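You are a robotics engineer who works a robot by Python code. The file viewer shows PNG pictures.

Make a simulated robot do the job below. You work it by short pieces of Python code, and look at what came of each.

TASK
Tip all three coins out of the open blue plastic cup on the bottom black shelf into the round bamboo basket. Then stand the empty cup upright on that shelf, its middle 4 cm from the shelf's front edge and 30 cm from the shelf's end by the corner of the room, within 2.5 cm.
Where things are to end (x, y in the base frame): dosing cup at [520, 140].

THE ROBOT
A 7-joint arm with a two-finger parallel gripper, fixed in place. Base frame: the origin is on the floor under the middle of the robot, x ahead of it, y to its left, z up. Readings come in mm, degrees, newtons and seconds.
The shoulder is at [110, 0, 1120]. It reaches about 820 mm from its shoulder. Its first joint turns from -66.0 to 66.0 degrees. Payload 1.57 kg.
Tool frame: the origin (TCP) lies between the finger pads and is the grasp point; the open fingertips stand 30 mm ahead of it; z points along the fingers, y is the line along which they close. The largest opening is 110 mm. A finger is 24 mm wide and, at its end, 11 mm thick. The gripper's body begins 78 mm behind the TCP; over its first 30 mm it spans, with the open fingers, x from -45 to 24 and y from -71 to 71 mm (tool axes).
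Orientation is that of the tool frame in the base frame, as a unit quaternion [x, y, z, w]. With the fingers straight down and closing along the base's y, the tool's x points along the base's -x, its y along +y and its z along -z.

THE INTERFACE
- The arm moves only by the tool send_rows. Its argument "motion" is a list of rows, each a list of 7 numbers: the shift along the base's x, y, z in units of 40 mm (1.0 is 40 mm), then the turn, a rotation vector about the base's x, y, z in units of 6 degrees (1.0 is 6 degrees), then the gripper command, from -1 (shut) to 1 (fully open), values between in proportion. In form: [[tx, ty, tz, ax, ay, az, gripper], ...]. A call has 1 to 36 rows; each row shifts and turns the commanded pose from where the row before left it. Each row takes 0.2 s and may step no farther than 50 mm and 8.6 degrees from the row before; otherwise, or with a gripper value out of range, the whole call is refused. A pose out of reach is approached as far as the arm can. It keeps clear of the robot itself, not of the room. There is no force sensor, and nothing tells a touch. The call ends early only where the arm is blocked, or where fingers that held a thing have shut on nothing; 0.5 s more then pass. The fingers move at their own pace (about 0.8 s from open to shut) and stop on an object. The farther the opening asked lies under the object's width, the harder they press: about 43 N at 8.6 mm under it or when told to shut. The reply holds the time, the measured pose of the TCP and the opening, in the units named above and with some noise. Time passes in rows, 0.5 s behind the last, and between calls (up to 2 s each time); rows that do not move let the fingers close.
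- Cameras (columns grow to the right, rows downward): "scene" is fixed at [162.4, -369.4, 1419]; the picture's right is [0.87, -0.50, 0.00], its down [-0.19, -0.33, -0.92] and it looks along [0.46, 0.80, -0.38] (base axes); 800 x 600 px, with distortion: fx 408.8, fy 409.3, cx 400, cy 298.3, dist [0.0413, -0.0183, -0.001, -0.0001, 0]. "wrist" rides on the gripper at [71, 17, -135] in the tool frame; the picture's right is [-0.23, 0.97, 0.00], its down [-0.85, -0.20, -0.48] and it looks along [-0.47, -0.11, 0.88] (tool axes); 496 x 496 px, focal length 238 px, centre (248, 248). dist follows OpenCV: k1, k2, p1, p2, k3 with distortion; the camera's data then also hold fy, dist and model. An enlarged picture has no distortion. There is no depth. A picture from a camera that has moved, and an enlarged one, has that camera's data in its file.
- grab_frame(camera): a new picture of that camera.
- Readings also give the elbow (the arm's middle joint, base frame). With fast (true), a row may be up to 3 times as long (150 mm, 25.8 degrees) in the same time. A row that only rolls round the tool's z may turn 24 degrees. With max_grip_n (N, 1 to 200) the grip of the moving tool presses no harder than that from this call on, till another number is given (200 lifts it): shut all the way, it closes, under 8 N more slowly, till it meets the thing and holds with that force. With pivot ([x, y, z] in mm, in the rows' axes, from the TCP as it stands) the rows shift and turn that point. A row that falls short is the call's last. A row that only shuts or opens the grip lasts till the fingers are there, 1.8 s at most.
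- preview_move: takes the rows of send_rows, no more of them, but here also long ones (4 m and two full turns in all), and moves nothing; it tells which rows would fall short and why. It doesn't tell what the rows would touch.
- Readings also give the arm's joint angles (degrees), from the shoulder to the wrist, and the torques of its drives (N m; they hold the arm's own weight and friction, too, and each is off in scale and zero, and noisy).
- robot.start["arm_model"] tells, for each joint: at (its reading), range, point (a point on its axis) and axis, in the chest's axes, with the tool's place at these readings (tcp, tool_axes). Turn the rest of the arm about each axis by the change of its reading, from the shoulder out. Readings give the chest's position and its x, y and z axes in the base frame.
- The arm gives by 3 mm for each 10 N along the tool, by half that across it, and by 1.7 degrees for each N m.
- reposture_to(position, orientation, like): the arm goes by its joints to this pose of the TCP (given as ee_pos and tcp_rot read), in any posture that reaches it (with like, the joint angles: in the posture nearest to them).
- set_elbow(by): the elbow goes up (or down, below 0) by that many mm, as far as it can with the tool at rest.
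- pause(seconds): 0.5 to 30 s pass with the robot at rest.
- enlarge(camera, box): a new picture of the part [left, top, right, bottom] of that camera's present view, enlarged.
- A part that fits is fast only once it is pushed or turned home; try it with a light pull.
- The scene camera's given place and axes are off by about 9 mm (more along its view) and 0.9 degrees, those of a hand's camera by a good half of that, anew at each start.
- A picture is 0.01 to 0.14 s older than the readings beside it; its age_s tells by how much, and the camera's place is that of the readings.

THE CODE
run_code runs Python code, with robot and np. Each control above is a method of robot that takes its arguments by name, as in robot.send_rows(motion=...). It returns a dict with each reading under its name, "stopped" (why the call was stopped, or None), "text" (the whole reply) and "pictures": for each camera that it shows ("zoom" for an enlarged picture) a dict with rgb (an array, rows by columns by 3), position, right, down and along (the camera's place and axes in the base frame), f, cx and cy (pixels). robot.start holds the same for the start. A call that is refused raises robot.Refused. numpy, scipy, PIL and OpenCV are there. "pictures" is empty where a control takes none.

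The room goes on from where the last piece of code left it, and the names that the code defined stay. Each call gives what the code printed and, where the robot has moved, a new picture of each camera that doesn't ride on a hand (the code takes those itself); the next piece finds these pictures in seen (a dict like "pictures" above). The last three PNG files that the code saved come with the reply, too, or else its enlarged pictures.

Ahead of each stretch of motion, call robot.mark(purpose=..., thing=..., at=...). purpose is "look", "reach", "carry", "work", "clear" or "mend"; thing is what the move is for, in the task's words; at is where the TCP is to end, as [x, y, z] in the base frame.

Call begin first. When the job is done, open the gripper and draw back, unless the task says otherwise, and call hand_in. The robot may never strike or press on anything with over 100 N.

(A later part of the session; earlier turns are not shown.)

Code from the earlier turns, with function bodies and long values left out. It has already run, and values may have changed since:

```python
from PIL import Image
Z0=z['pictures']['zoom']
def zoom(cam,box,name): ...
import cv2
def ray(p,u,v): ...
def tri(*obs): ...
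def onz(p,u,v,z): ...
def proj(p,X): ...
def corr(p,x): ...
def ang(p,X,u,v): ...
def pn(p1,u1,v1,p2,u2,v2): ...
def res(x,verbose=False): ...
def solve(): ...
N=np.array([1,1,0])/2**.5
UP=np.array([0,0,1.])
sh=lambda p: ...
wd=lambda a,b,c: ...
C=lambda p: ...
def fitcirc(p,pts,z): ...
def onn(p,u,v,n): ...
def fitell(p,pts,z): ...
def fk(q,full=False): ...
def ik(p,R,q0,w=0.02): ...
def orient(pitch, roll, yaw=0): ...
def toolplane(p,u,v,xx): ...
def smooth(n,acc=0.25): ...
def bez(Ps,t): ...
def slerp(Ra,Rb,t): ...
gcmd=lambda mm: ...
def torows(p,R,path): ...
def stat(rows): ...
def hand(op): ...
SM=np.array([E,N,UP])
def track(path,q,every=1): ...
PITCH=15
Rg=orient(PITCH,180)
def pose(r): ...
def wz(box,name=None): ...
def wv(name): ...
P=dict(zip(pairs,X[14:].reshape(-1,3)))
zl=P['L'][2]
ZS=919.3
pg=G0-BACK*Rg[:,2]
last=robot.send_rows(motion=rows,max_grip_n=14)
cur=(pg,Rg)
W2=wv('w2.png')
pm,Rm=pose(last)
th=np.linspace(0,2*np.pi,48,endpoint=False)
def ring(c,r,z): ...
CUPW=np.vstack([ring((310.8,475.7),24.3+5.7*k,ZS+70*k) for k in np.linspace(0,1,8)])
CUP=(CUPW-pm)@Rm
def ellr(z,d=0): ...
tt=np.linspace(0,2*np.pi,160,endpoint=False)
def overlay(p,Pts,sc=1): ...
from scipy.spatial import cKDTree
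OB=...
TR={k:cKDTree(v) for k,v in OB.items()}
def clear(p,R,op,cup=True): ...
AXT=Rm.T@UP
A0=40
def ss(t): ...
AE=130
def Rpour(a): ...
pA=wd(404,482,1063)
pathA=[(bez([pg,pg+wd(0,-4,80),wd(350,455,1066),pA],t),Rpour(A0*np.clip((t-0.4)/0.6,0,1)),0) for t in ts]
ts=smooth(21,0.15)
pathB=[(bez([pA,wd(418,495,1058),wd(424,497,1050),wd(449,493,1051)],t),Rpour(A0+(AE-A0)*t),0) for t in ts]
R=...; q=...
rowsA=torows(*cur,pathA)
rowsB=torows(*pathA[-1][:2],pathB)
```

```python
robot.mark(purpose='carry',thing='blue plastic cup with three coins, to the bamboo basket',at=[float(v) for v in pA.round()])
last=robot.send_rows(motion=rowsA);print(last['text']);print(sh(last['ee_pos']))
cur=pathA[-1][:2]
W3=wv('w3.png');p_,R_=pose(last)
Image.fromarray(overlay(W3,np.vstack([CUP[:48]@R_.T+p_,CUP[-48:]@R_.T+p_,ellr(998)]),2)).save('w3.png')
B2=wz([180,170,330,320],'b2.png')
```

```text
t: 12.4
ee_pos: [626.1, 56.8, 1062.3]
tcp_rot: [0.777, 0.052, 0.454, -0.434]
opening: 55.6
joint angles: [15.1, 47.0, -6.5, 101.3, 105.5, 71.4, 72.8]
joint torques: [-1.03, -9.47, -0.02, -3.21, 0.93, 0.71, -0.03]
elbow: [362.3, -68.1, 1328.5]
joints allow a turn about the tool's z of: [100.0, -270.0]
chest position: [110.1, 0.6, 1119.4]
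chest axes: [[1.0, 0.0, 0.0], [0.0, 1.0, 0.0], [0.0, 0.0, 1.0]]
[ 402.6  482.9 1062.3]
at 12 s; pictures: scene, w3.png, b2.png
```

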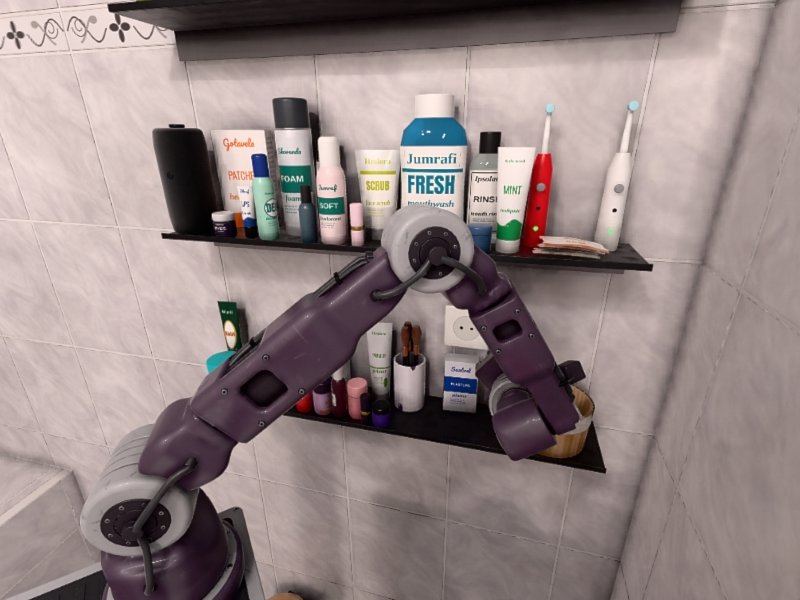

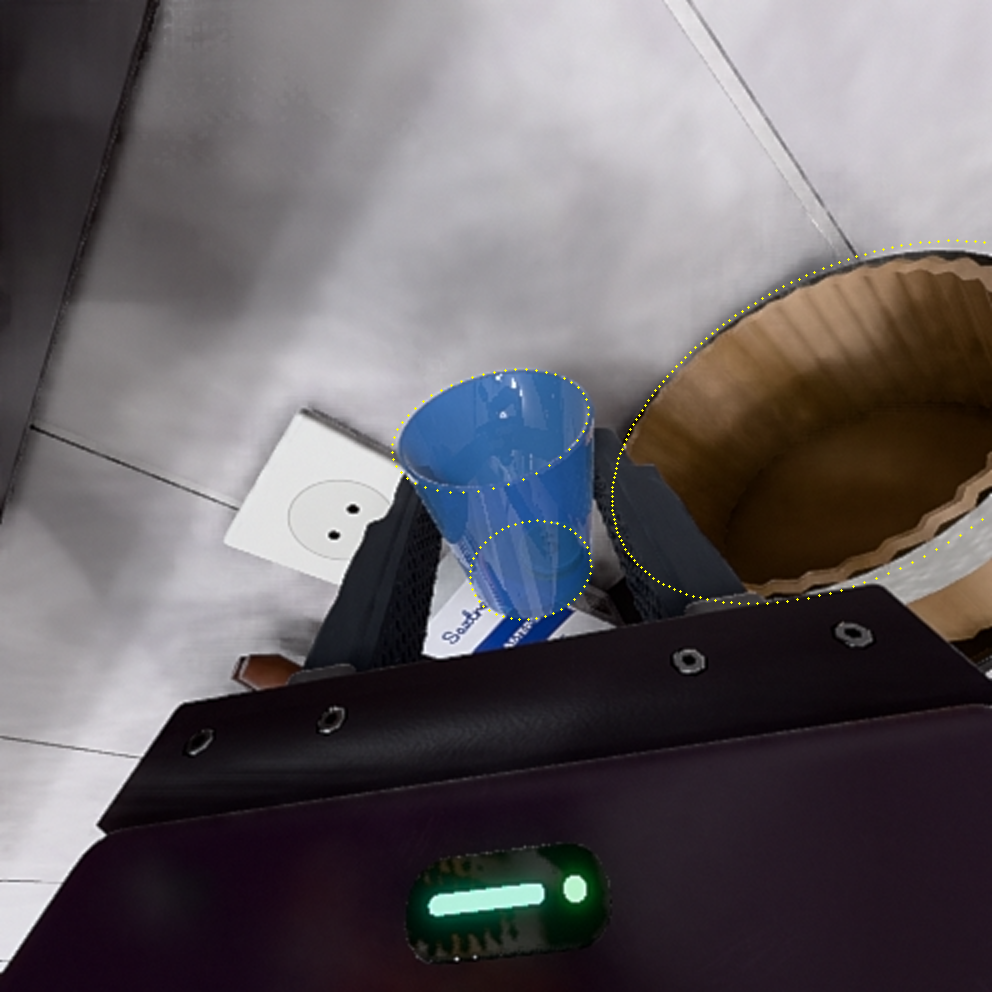

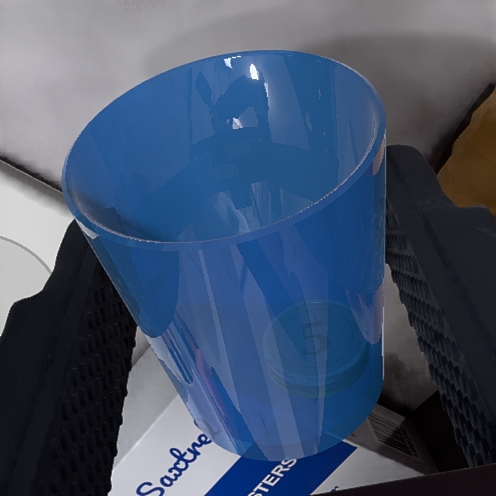

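```python
robot.mark(purpose='work',thing='tip the three coins out of the cup into the bamboo basket',at=[float(v) for v in pathB[-1][0].round()])
last=robot.send_rows(motion=rowsB);print(last['text']);print(sh(last['ee_pos']))
cur=pathB[-1][:2]
W4=wv('w4.png')
B3=wz([180,170,330,320],'b3.png')
```

```text
t: 17.0
ee_pos: [665.4, 29.2, 1051.0]
tcp_rot: [-0.582, 0.463, 0.016, 0.668]
opening: 55.6
joint angles: [22.4, 58.2, 1.4, 81.5, 97.1, 74.5, 169.9]
joint torques: [-0.66, -9.85, 0.93, -4.33, 1.07, 0.72, 0.01]
elbow: [385.5, -110.9, 1277.5]
joints allow a turn about the tool's z of: [0.0, -350.0]
chest position: [110.1, 0.6, 1119.4]
chest axes: [[1.0, 0.0, 0.0], [0.0, 1.0, 0.0], [0.0, 0.0, 1.0]]
[ 449.9  491.2 1051. ]
at 17 s; pictures: scene, w4.png, b3.png
```

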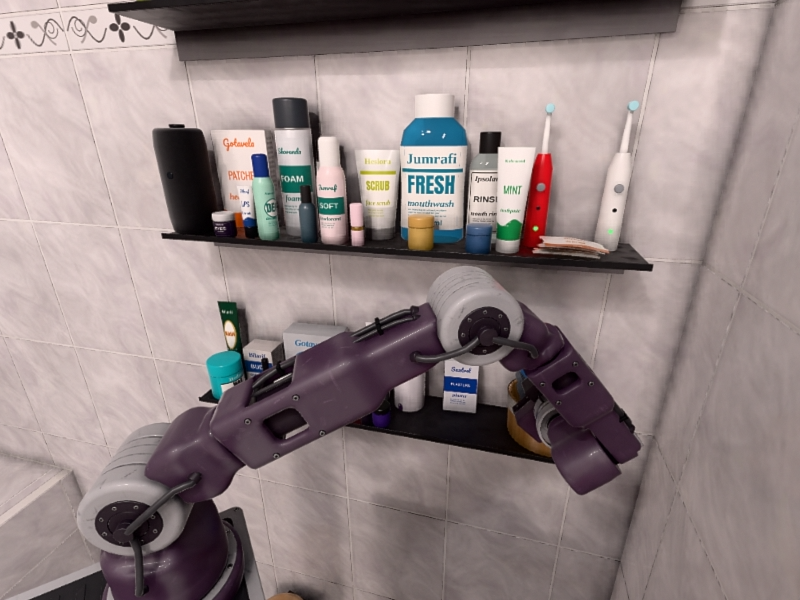

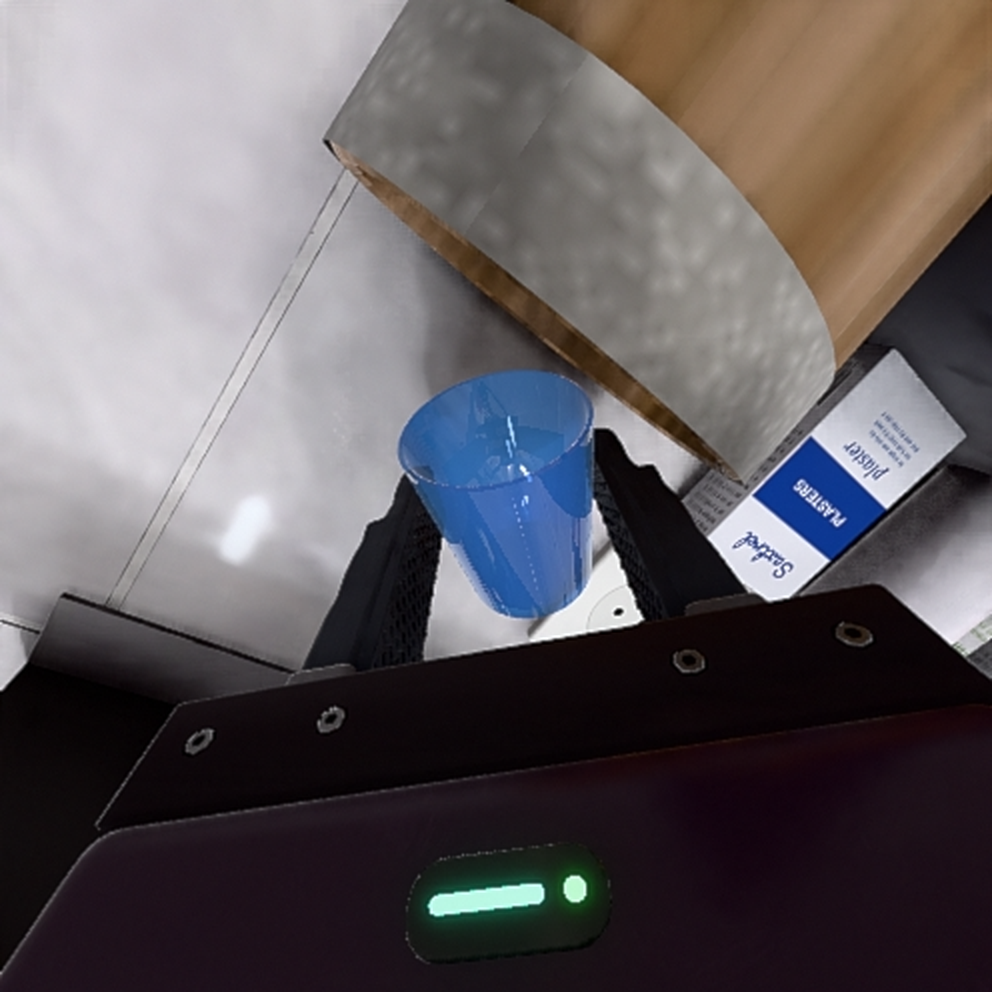

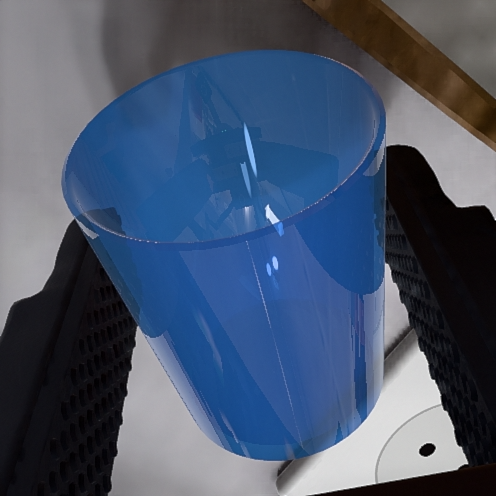

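```python
p4,R4=pose(last);c4=C(W4)
CT={k:R4.T@c4[k] for k in('right','down','along')};CP=R4.T@(c4['position']-p4)
def camat(p,R):
    d={k:R@v for k,v in CT.items()};d.update(position=p+R@CP,f=238.5,cx=248,cy=248);return d
mask=np.zeros((992,992),np.uint8)
cv2.fillPoly(mask,[np.array([(0,992),(100,825),(180,703),(290,680),(400,470),(420,400),(520,368),(610,428),(660,465),(750,595),(880,583),(992,705),(992,992)])],1)
FL=np.array([wd(474+a,499+b,924) for a in np.arange(-60,61,4) for b in np.arange(-54,55,4) if (a/59)**2+(b/53)**2<1])
def vis(p,R):
    c=camat(p,R);uv=proj(c,FL)*2;ok=(uv>0).all(1)&(uv<991).all(1)
    u=np.clip(uv,0,991).astype(int);ok&=mask[u[:,1],u[:,0]]==0
    h=FL+(c['position']-FL)*((998-924)/(c['position'][2]-924));h=h@SM.T
    ok&=((h[:,0]-474)/64)**2+((h[:,1]-499)/58)**2<1
    return round(ok.mean(),2)
for e in(400,420,440):
  for z in(1070,1090,1110):
    print(e,z,[(a,pt,vis(wd(e,490,z),orient(pt,180+a))) for a in(10,25,40) for pt in(15,25)])
```

```text
400 1070 [(10, 15, np.float64(0.11)), (10, 25, np.float64(0.26)), (25, 15, np.float64(0.5)), (25, 25, np.float64(0.64)), (40, 15, np.float64(0.7)), (40, 25, np.float64(0.87))]
400 1090 [(10, 15, np.float64(0.05)), (10, 25, np.float64(0.19)), (25, 15, np.float64(0.44)), (25, 25, np.float64(0.61)), (40, 15, np.float64(0.67)), (40, 25, np.float64(0.89))]
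400 1110 [(10, 15, np.float64(0.0)), (10, 25, np.float64(0.14)), (25, 15, np.float64(0.38)), (25, 25, np.float64(0.57)), (40, 15, np.float64(0.62)), (40, 25, np.float64(0.9))]
420 1070 [(10, 15, np.float64(0.04)), (10, 25, np.float64(0.13)), (25, 15, np.float64(0.33)), (25, 25, np.float64(0.46)), (40, 15, np.float64(0.62)), (40, 25, np.float64(0.76))]
420 1090 [(10, 15, np.float64(0.01)), (10, 25, np.float64(0.08)), (25, 15, np.float64(0.27)), (25, 25, np.float64(0.42)), (40, 15, np.float64(0.62)), (40, 25, np.float64(0.79))]
420 1110 [(10, 15, np.float64(0.0)), (10, 25, np.float64(0.04)), (25, 15, np.float64(0.2)), (25, 25, np.float64(0.39)), (40, 15, np.float64(0.59)), (40, 25, np.float64(0.8))]
440 1070 [(10, 15, np.float64(0.0)), (10, 25, np.float64(0.03)), (25, 15, np.float64(0.18)), (25, 25, np.float64(0.28)), (40, 15, np.float64(0.45)), (40, 25, np.float64(0.57))]
440 1090 [(10, 15, np.float64(0.0)), (10, 25, np.float64(0.0)), (25, 15, np.float64(0.13)), (25, 25, np.float64(0.26)), (40, 15, np.float64(0.45)), (40, 25, np.float64(0.6))]
440 1110 [(10, 15, np.float64(0.0)), (10, 25, np.float64(0.0)), (25, 15, np.float64(0.08)), (25, 25, np.float64(0.23)), (40, 15, np.float64(0.44)), (40, 25, np.float64(0.61))]
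at 17 s; pictures: none, as the robot has not moved
```

```python
for e in(375,390,405):
  for z in(1070,1085):
    print(e,z,[(a,pt,float(vis(wd(e,480,z),orient(pt,180+a)))) for a in(40,48,56) for pt in(15,20)])
pV=wd(388,480,1080);AV=48
ts=smooth(13,0.25)
def Rback(t):return orient(6+(20-6)*t,180+AE+(AV-AE)*t,yaw=8*(1-t))
pathC=[(bez([cur[0],wd(430,492,1072),pV],t),Rback(t),0) for t in ts]
TGT=(266,468.5)
pP=pg+wd(TGT[0]-310.8,TGT[1]-475.7,0)
ts=smooth(19,0.3)
pathD=[(bez([pV,wd(315,455,1080),pP+wd(3,-8,100),pP],t),orient(20-5*min(1,t/0.55),180+AV*(1-min(1,t/0.55))),0) for t in ts]
q=np.array(last['joint angles'])
for i,(p,R,g) in enumerate(pathC+pathD):
    q,e=ik(p,R,q)
    print(i,sh(p),'tilt',np.degrees(np.arccos(min(1,(R@AXT)[2]))).round(),list(clear(p,R,56).values()),q.round(),round(e,1),sh(fk(q,True)[2][3]))
print(clear(pP,Rg,70,False))
pO=pP-75*Rg[:,2]
pathE=[(pP+(pO-pP)*t,Rg,70) for t in smooth(7,0.35)]
track(pathE,q)
rowsC=torows(*cur,pathC);rowsD=torows(*pathC[-1][:2],pathD);print(stat(rowsC),stat(rowsD))
print(robot.preview_move(motion=rowsC+rowsD+torows(pP,Rg,pathE[-1:]))['text'])
```

```text
375 1070 [(40, 15, 0.59), (40, 20, 0.69), (48, 15, 0.55), (48, 20, 0.65), (56, 15, 0.51), (56, 20, 0.62)]
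375 1085 [(40, 15, 0.6), (40, 20, 0.7), (48, 15, 0.54), (48, 20, 0.65), (56, 15, 0.5), (56, 20, 0.61)]
390 1070 [(40, 15, 0.67), (40, 20, 0.75), (48, 15, 0.62), (48, 20, 0.71), (56, 15, 0.59), (56, 20, 0.68)]
390 1085 [(40, 15, 0.68), (40, 20, 0.78), (48, 15, 0.63), (48, 20, 0.73), (56, 15, 0.58), (56, 20, 0.69)]
405 1070 [(40, 15, 0.7), (40, 20, 0.76), (48, 15, 0.67), (48, 20, 0.74), (56, 15, 0.63), (56, 20, 0.7)]
405 1085 [(40, 15, 0.72), (40, 20, 0.8), (48, 15, 0.69), (48, 20, 0.77), (56, 15, 0.65), (56, 20, 0.73)]
0 [ 448.1  492.9 1051.9] tilt 124.0 [13, 155, 222, 57, 48, 19, 88] [ 22.  58.   1.  82.  97.  74. 168.] 0.0 [ 353.   194.1 1276.1]
1 [ 445.6  492.8 1054.5] tilt 119.0 [15, 152, 222, 54, 45, 19, 91] [ 22.  56.   1.  83.  98.  74. 163.] 0.0 [ 348.8  194.8 1282.7]
2 [ 441.8  492.3 1057.8] tilt 112.0 [17, 149, 222, 50, 43, 19, 94] [ 21.  55.   0.  86.  98.  72. 156.] 0.0 [ 342.6  195.8 1291.9]
3 [ 437.3  491.7 1061.2] tilt 105.0 [21, 146, 220, 47, 40, 20, 96] [ 20.  53.  -1.  88.  98.  71. 148.] 0.0 [ 335.7  196.8 1301.4]
4 [ 432.4  490.9 1064.4] tilt 97.0 [24, 144, 216, 44, 37, 21, 99] [ 19.  51.  -1.  90.  99.  70. 140.] 0.0 [ 328.4  197.8 1310.8]
5 [ 427.1  489.8 1067.4] tilt 90.0 [24, 141, 212, 41, 32, 23, 103] [ 18.  49.  -2.  92.  99.  69. 132.] 0.0 [ 320.8  198.7 1319.9]
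6 [ 421.3  488.6 1070.1] tilt 82.0 [25, 133, 208, 39, 28, 25, 104] [ 17.  47.  -3.  95. 100.  67. 125.] 0.0 [ 312.8  199.5 1328.7]
7 [ 415.2  487.2 1072.6] tilt 74.0 [26, 125, 204, 36, 24, 27, 106] [ 16.  45.  -4.  97. 100.  66. 117.] 0.0 [ 304.5  200.2 1337.3]
8 [ 408.7  485.6 1074.8] tilt 67.0 [28, 118, 200, 33, 23, 29, 108] [ 15.  43.  -5.  99. 101.  65. 109.] 0.0 [ 295.9  200.8 1345.6]
9 [ 401.8  483.8 1076.9] tilt 59.0 [30, 111, 196, 29, 23, 32, 110] [ 14.  41.  -5. 101. 101.  64. 102.] 0.0 [ 287.   201.2 1353.6]
10 [ 394.9  482.  1078.6] tilt 52.0 [33, 105, 191, 25, 26, 34, 112] [ 13.  40.  -6. 103. 102.  62.  94.] 0.0 [ 278.4  201.4 1360.9]
11 [ 389.9  480.5 1079.6] tilt 48.0 [35, 101, 186, 22, 27, 34, 112] [ 12.  39.  -7. 105. 102.  61.  89.] 0.0 [ 272.2  201.4 1365.9]
12 [ 388.  480. 1080.] tilt 46.0 [35, 99, 185, 21, 27, 35, 112] [ 12.  38.  -7. 106. 102.  61.  87.] 0.0 [ 270.   201.4 1367.7]
13 [ 386.   479.3 1080. ] tilt 45.0 [36, 97, 183, 19, 27, 35, 112] [ 12.  38.  -7. 106. 103.  61.  86.] 0.0 [ 269.4  201.1 1368.3]
14 [ 380.2  477.4 1079.9] tilt 43.0 [37, 93, 178, 17, 29, 37, 112] [ 11.  38.  -7. 108. 103.  62.  82.] 0.0 [ 267.6  200.5 1370. ]
15 [ 371.2  474.4 1079.6] tilt 39.0 [39, 85, 169, 15, 32, 40, 111] [ 11.  37.  -7. 110. 105.  62.  76.] 0.0 [ 265.1  199.8 1372.2]
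16 [ 360.1  470.9 1078.8] tilt 35.0 [44, 76, 159, 17, 35, 43, 110] [ 11.  36.  -8. 113. 106.  64.  69.] 0.0 [ 262.4  199.5 1374.3]
17 [ 348.   467.3 1077.3] tilt 30.0 [50, 65, 147, 19, 36, 46, 109] [ 10.  36.  -8. 117. 108.  65.  60.] 0.0 [ 260.1  200.  1375.7]
18 [ 335.9  463.9 1074.9] tilt 24.0 [56, 54, 136, 22, 39, 49, 107] [ 10.  36.  -9. 120. 110.  67.  51.] 0.0 [ 258.8  201.7 1375.9]
19 [ 324.7  460.9 1071.5] tilt 18.0 [62, 45, 125, 24, 42, 52, 104] [  9.  36.  -9. 123. 112.  69.  42.] 0.0 [ 258.7  204.5 1374.5]
20 [ 314.4  458.5 1067.1] tilt 13.0 [68, 38, 114, 26, 45, 55, 101] [  8.  37. -10. 126. 114.  71.  32.] 0.0 [ 260.   208.7 1371.5]
21 [ 305.   456.4 1061.5] tilt 7.0 [74, 32, 104, 28, 47, 57, 97] [  7.  38. -11. 128. 115.  74.  23.] 0.0 [ 262.6  214.3 1366.6]
22 [ 296.5  454.9 1054.6] tilt 1.0 [78, 26, 94, 28, 49, 59, 93] [  7.  40. -12. 130. 117.  77.  14.] 0.0 [ 266.5  221.4 1359.5]
23 [ 288.9  453.7 1046.2] tilt 0.0 [82, 21, 83, 29, 50, 60, 85] [  6.  42. -12. 132. 118.  79.  10.] 0.0 [ 271.3  227.5 1351.9]
24 [ 282.4  453.1 1036.4] tilt 0.0 [86, 18, 72, 29, 51, 61, 75] [  6.  44. -12. 133. 120.  80.   7.] 0.0 [ 277.1  234.  1342.5]
25 [ 276.9  452.8 1024.9] tilt 0.0 [90, 16, 61, 28, 51, 61, 64] [  6.  47. -11. 134. 121.  82.   4.] 0.0 [ 284.   241.5 1330.5]
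26 [ 272.4  453.  1011.6] tilt 0.0 [93, 13, 52, 28, 51, 61, 50] [  5.  50. -11. 135. 122.  84.   1.] 0.0 [ 291.7  249.5 1316. ]
27 [269.2 453.5 997.4] tilt 0.0 [96, 12, 42, 28, 54, 60, 36] [  5.  53. -11. 135. 123.  86.  -1.] 0.0 [ 299.3  257.5 1299.8]
28 [267.2 454.3 983.6] tilt 0.0 [98, 10, 31, 28, 59, 59, 22] [  5.  56. -11. 134. 124.  88.  -3.] 0.0 [ 305.9  264.4 1283.9]
29 [266.2 455.1 971.9] tilt 0.0 [100, 9, 25, 27, 65, 59, 11] [  5.  59. -10. 133. 125.  89.  -5.] 0.0 [ 310.9  269.5 1270.5]
30 [265.8 455.7 964.1] tilt 0.0 [101, 9, 24, 27, 70, 58, 3] [  5.  61. -10. 133. 125.  90.  -6.] 0.0 [ 313.9  272.6 1261.6]
31 [265.7 455.9 961.4] tilt 0.0 [101, 9, 24, 27, 72, 58, 0] [  5.  61. -10. 133. 125.  90.  -6.] 0.0 [ 314.9  273.6 1258.4]
{'basket': 94, 'brush': 8, 'jar': 17, 'plasters': 34, 'socket': 97, 'wall': 68, 'shelf': 22}
0 [265.7 451.6 962.5] [  5.  61. -10. 133. 124.  90.  -6.] 0.0 el [ 316.5  271.5 1258.8] wr [ 265.7  222.7 1023.9] maxN 484.0
1 [265.7 440.3 965.5] [  6.  61. -11. 135. 123.  92.  -7.] 0.0 el [ 320.7  265.6 1259.6] wr [ 265.7  211.4 1026.9] maxN 472.0
2 [265.7 426.6 969.2] [  8.  61. -13. 136. 120.  93.  -9.] 0.0 el [ 325.9  258.  1260.3] wr [ 265.7  197.7 1030.6] maxN 459.0
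3 [265.7 412.8 972.9] [ 10.  61. -14. 138. 117.  94. -10.] 0.0 el [ 331.2  250.  1260.8] wr [ 265.7  183.9 1034.3] maxN 445.0
4 [265.7 399.1 976.6] [ 11.  61. -15. 139. 115.  95. -12.] 0.0 el [ 336.6  241.4 1261.2] wr [ 265.7  170.2 1038. ] maxN 431.0
5 [265.7 387.8 979.6] [ 13.  61. -17. 141. 112.  96. -13.] 0.0 el [ 341.1  234.  1261.4] wr [ 265.7  158.9 1041. ] maxN 420.0
6 [265.7 383.5 980.8] [ 14.  61. -17. 141. 111.  96. -13.] 0.0 el [ 342.7  231.  1261.4] wr [ 265.7  154.6 1042.1] maxN 416.0
(13, np.float64(7.4), np.float64(7.7)) (19, np.float64(14.6), np.float64(5.9))
every row is in reach
at 17 s; pictures: scene
```

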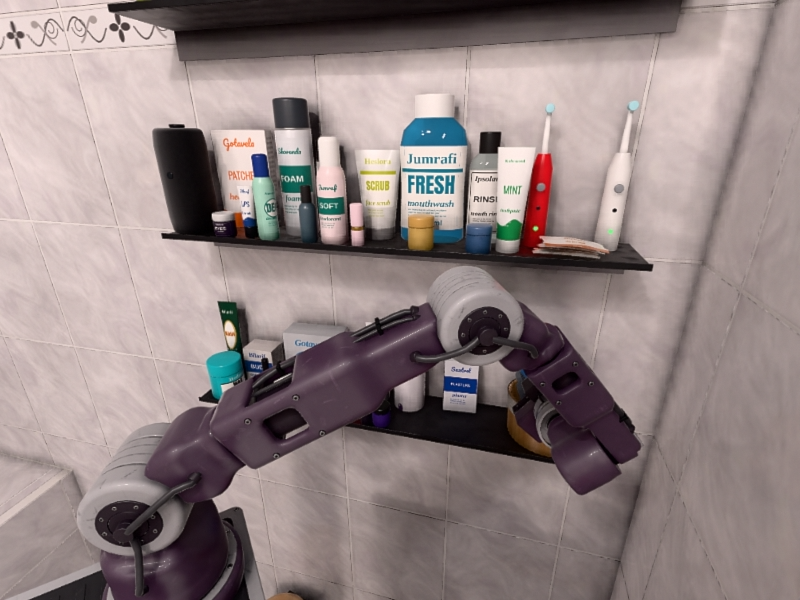

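```python
pV=wd(402,487,1084);AV=40;PV=25
ts=smooth(15,0.22)
def Rback(t):return orient(6+(PV-6)*t,180+AE+(AV-AE)*t,yaw=8*(1-t))
pathC=[(bez([cur[0],wd(432,492,1074),pV],t),Rback(t),0) for t in ts]
cl=np.array([list(clear(p,R,56).values()) for p,R,g in pathC]).min(0);print(cl,vis(*pathC[-1][:2]))
rowsC=torows(*cur,pathC);print(stat(rowsC))
assert cl.min()>=10
robot.mark(purpose='carry',thing='empty blue plastic cup, to its place on the shelf',at=[float(v) for v in pP.round()])
last=robot.send_rows(motion=rowsC);print(last['text']);print(sh(last['ee_pos']))
cur=pathC[-1][:2]
W5=wv('w5.png')
B4=wz([320,130,496,306],'b4.png')
```

```text
[ 13 114 198  29  24  19  88] 0.88
(15, np.float64(4.8), np.float64(7.2))
t: 20.4
ee_pos: [630.2, 59.3, 1084.3]
tcp_rot: [0.844, 0.034, 0.394, -0.362]
opening: 55.6
joint angles: [8.8, 36.8, -8.4, 99.3, 95.1, 55.5, 90.9]
joint torques: [-0.93, -8.74, -0.8, -4.36, 0.9, 0.45, 0.03]
elbow: [327.8, -37.1, 1374.0]
joints allow a turn about the tool's z of: [80.0, -260.0]
chest position: [110.1, 0.6, 1119.4]
chest axes: [[1.0, 0.0, 0.0], [0.0, 1.0, 0.0], [0.0, 0.0, 1.0]]
[ 403.7  487.6 1084.3]
at 20 s; pictures: scene, w5.png, b4.png
```

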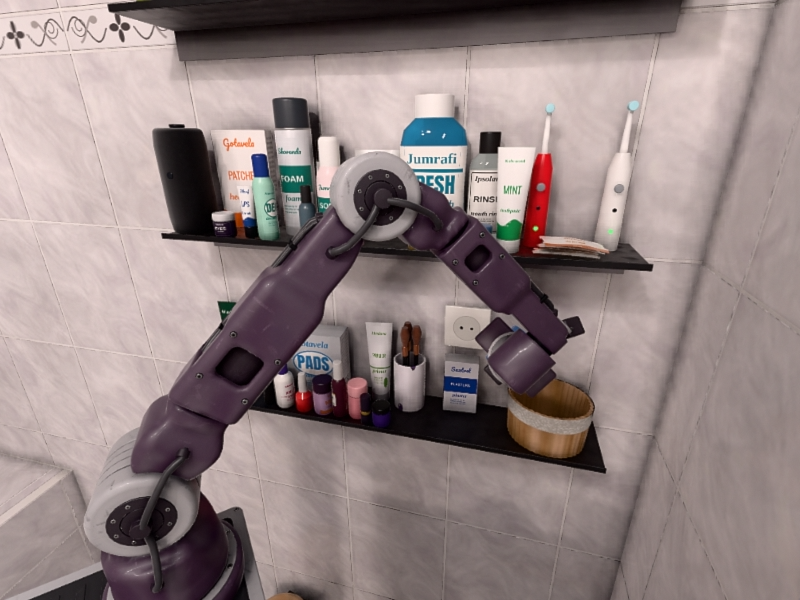

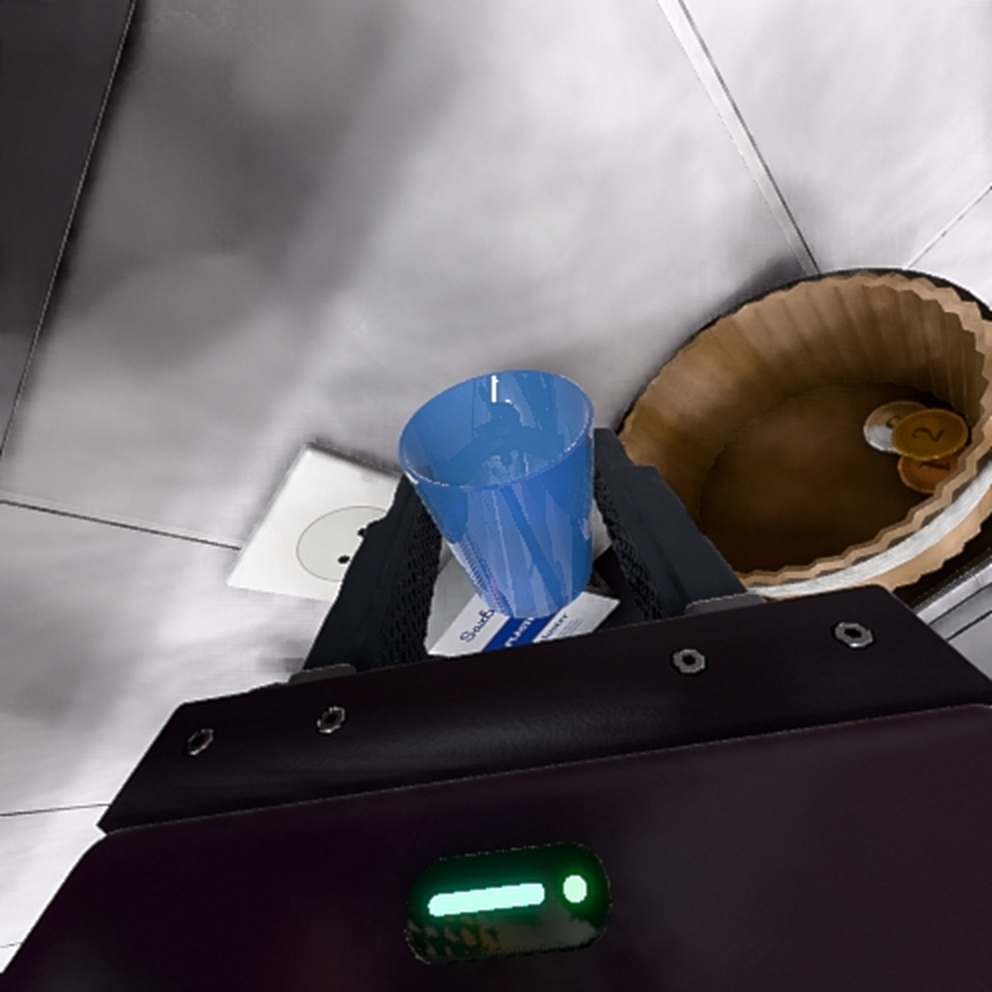

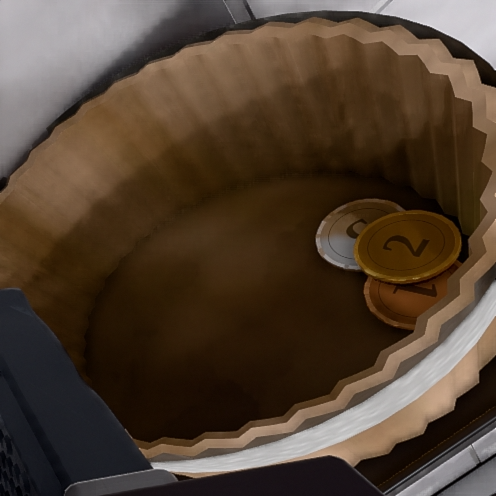

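```python
pP=pg+wd(TGT[0]-310.8,TGT[1]-475.7,-0.5)
ts=smooth(19,0.3)
pathD=[(bez([pV,wd(318,455,1082),pP+wd(3,-8,100),pP],t),orient(PV+(15-PV)*min(1,t/0.6),180+AV*(1-min(1,t/0.6))),0) for t in ts]
cl=np.array([list(clear(p,R,56).values()) for p,R,g in pathD]).min(0);print(cl)
rowsD=torows(*cur,pathD);print(stat(rowsD))
pv=robot.preview_move(motion=rowsD)['text'];print(pv)
assert cl[:-1].min()>=8 and 'every row' in pv
robot.mark(purpose='carry',thing='empty blue plastic cup, to its place on the shelf',at=[float(v) for v in pP.round()])
last=robot.send_rows(motion=rowsD);print(last['text']);print(sh(last['ee_pos']),sh(pP))
cur=pathD[-1][:2]
W6=wv('w6.png');p_,R_=pose(last);b=CUP[:48]@R_.T+p_;print('cup base',b.mean(0),sh(b.mean(0)),b[:,2].min(),b[:,2].max())
B5=wz([170,170,330,330],'b5.png')
Zx=zoom('scene',[360,350,500,455],'zx.png')
```

```text
[35  9 24 16 23 26  0]
(19, np.float64(14.8), np.float64(4.6))
every row is in reach
t: 24.6
ee_pos: [511.3, 135.1, 962.1]
tcp_rot: [0.733, 0.302, 0.563, -0.234]
opening: 55.6
joint angles: [5.7, 61.2, -8.7, 132.5, 125.2, 88.9, -6.4]
joint torques: [-0.96, -7.46, 0.08, 0.39, -0.31, 0.72, -0.01]
elbow: [415.9, -35.2, 1257.4]
joints allow a turn about the tool's z of: [270.0, -190.0]
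chest position: [110.1, 0.6, 1119.4]
chest axes: [[1.0, 0.0, 0.0], [0.0, 1.0, 0.0], [0.0, 0.0, 1.0]]
[266.  457.1 962.1] [265.7 455.9 960.9]
cup base [519.89822981 144.60649612 920.61526151] [265.4 469.9 920.6] 920.547121273719 920.6834017521616
zx.png (602, 800, 3) 2341.0 228.9 -293.1
at 25 s; pictures: scene, w6.png, b5.png, zx.png
```

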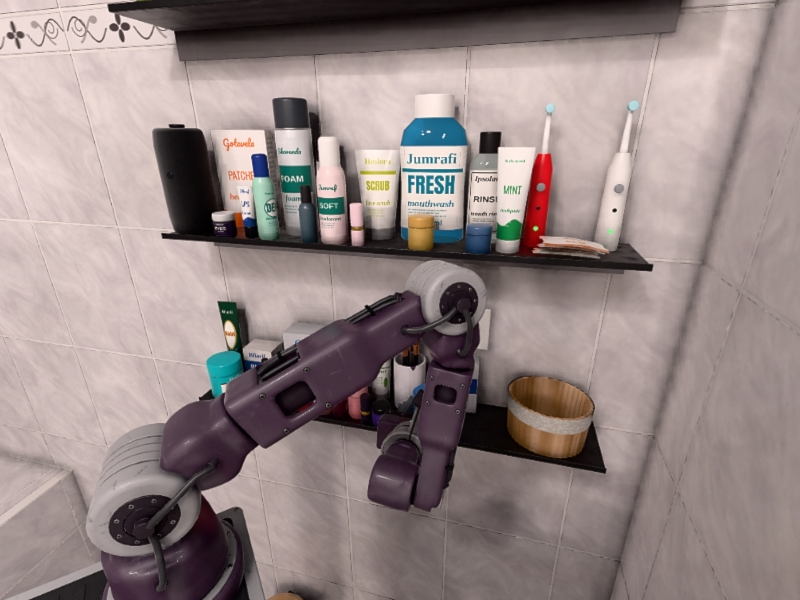

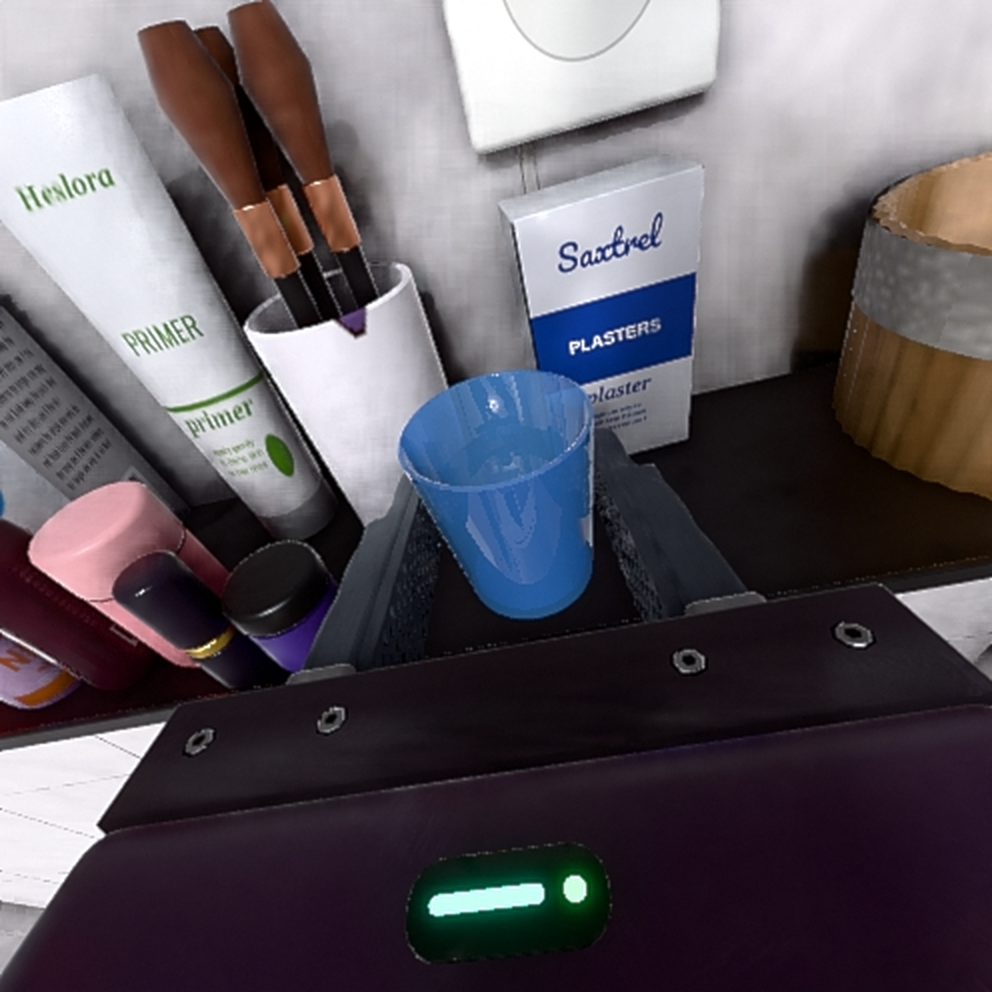

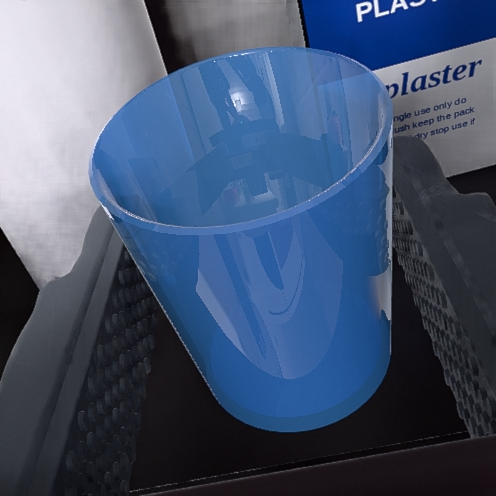

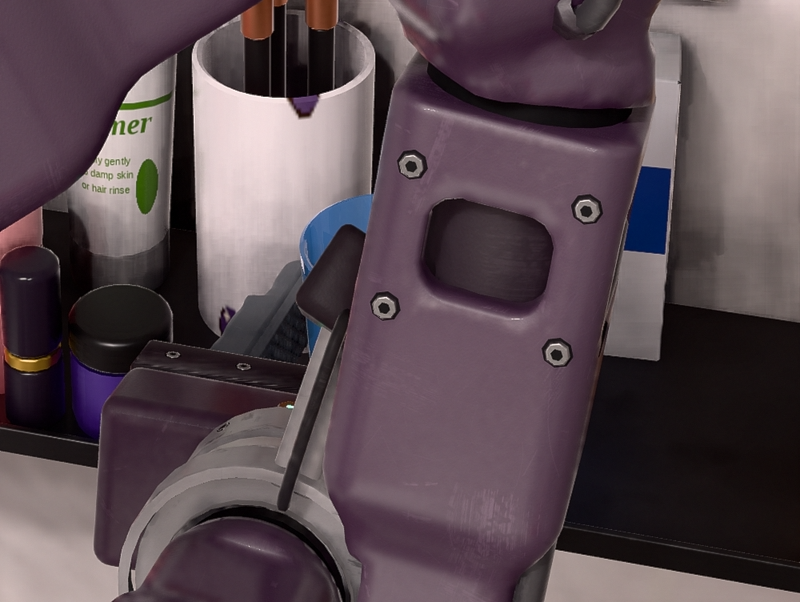

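```python
pS=pP+[0,0,-1.2];pO=pS-95*Rg[:,2]+[0,0,10]
robot.mark(purpose='clear',thing='empty blue plastic cup',at=[float(v) for v in pO.round()])
ts=smooth(9,0.35)
pathE=[(pS,Rg,0),(pS,Rg,70)]+[(pS+(pO-pS)*t,Rg,70 if t<0.8 else 110) for t in ts]
print([clear(p,R,max(g,56),False) for p,R,g in pathE][1::2])
rowsE=torows(*cur,pathE);rowsE[1][:6]=[0]*6
pv=robot.preview_move(motion=rowsE)['text'];print(pv);assert 'every row' in pv
last=robot.send_rows(motion=rowsE);print(last['text']);print(sh(last['ee_pos']))
cur=(pO,Rg)
W7=wv('w7.png');B6=wz([190,140,314,264],'b6.png')
```

```text
[{'basket': 94, 'brush': 8, 'jar': 17, 'plasters': 33, 'socket': 98, 'wall': 68, 'shelf': 21}, {'basket': 96, 'brush': 20, 'jar': 22, 'plasters': 46, 'socket': 103, 'wall': 81, 'shelf': 25}, {'basket': 102, 'brush': 47, 'jar': 24, 'plasters': 73, 'socket': 117, 'wall': 108, 'shelf': 35}, {'basket': 112, 'brush': 74, 'jar': 40, 'plasters': 100, 'socket': 136, 'wall': 135, 'shelf': 99}, {'basket': 107, 'brush': 96, 'jar': 51, 'plasters': 122, 'socket': 154, 'wall': 157, 'shelf': 99}]
every row is in reach
t: 27.4
ee_pos: [446.7, 70.0, 993.8]
tcp_rot: [0.735, 0.301, 0.562, -0.232]
opening: 109.9
joint angles: [16.6, 58.5, -18.7, 143.3, 106.9, 96.1, -14.3]
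joint torques: [-0.35, -6.96, -0.82, 1.36, -0.75, 0.75, 0.06]
elbow: [394.7, -94.6, 1275.2]
joints allow a turn about the tool's z of: [210.0, -160.0]
chest position: [110.1, 0.6, 1119.4]
chest axes: [[1.0, 0.0, 0.0], [0.0, 1.0, 0.0], [0.0, 0.0, 1.0]]
[266.4 365.4 993.8]
at 27 s; pictures: scene, w7.png, b6.png
```

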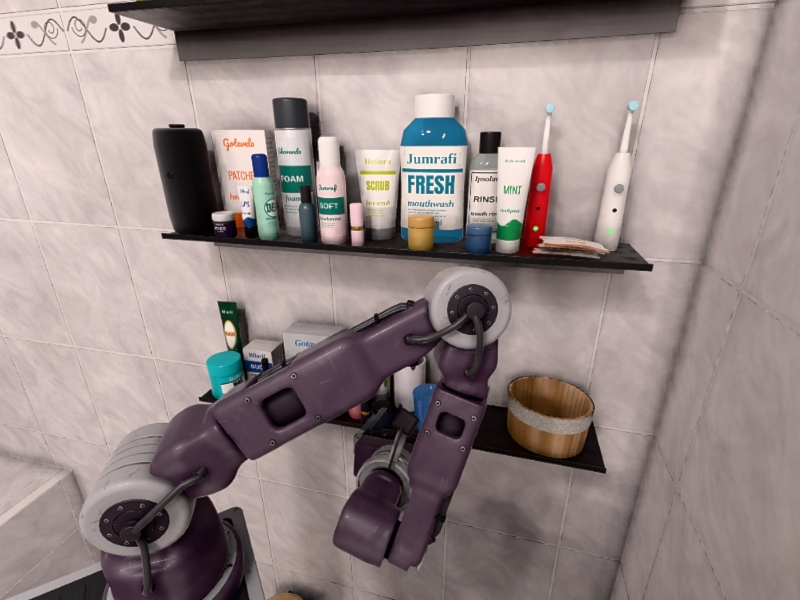

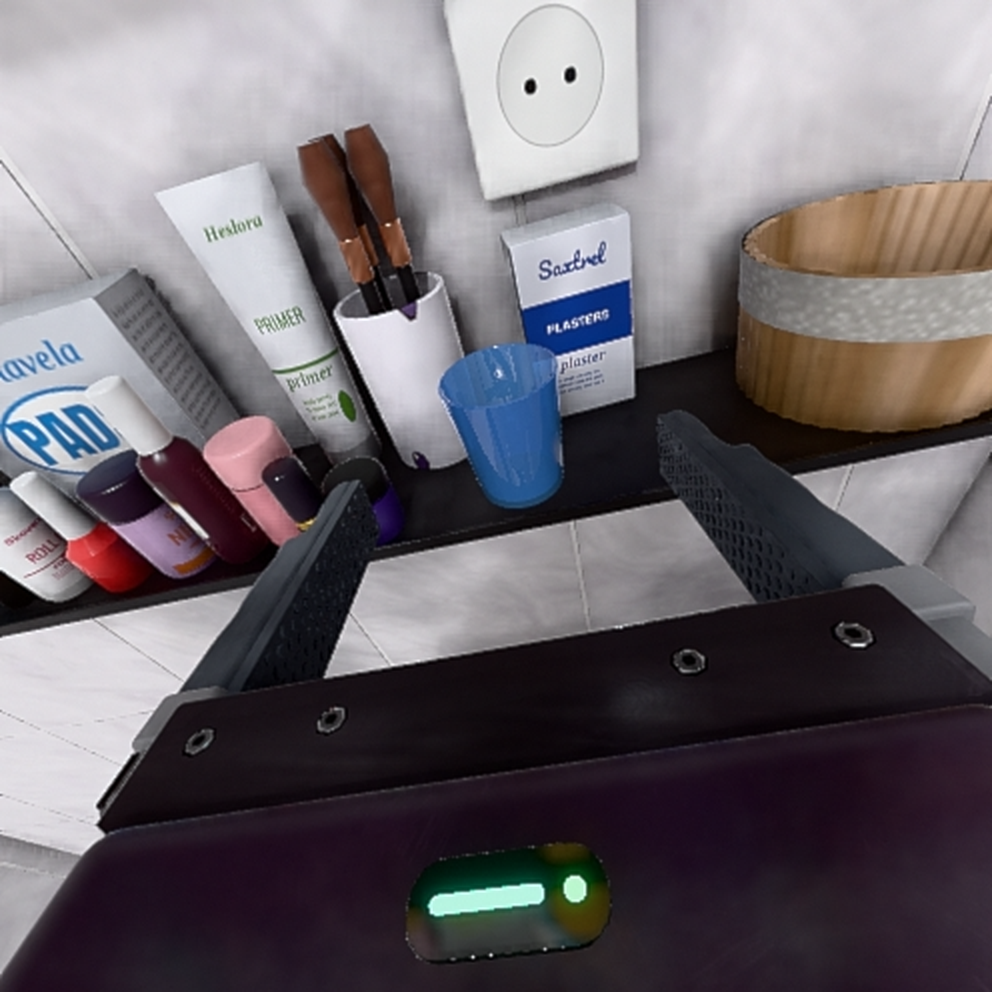

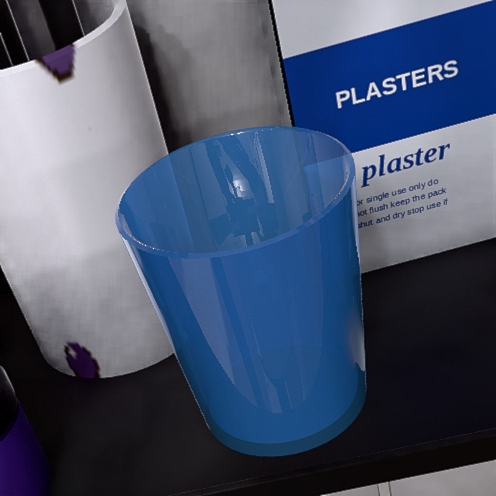

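```python
c,r_,e=fitcirc(C(B6),[(210,430),(235,451),(275,457),(330,441),(364,402)],ZS);print('base',c,r_,wd(*c).round(1))
c2,r_,e=fitcirc(C(B6),[(116,220),(135,247),(185,258),(260,244),(325,211),(355,165),(325,133),(270,126),(200,139),(140,175)],ZS+70);print('rim',c2,r_)
edge=sh(onz(C(B6),400,448,zl));end=sh(onz(C(Z0),695,517,zl))
print('from front edge',c[1]-edge[1],c[1]-end[1],'from end',end[0]-c[0])
print('brush pot marks',proj(C(B6),P['chipT']),proj(C(B6),P['chipB']))
```

```text
base [265.7 466.  919.3] 23.5 [517.4 141.6 919.3]
rim [266.  465.6 989.3] 29.1
from front edge 35.69999999999999 36.39999999999998 from end 296.90000000000003
brush pot marks [62.05117211 52.79275993] [ 83.0868473  353.96669336]
at 27 s; pictures: none, as the robot has not moved
```

Request:
hand_in()

```text
Handed in.
```

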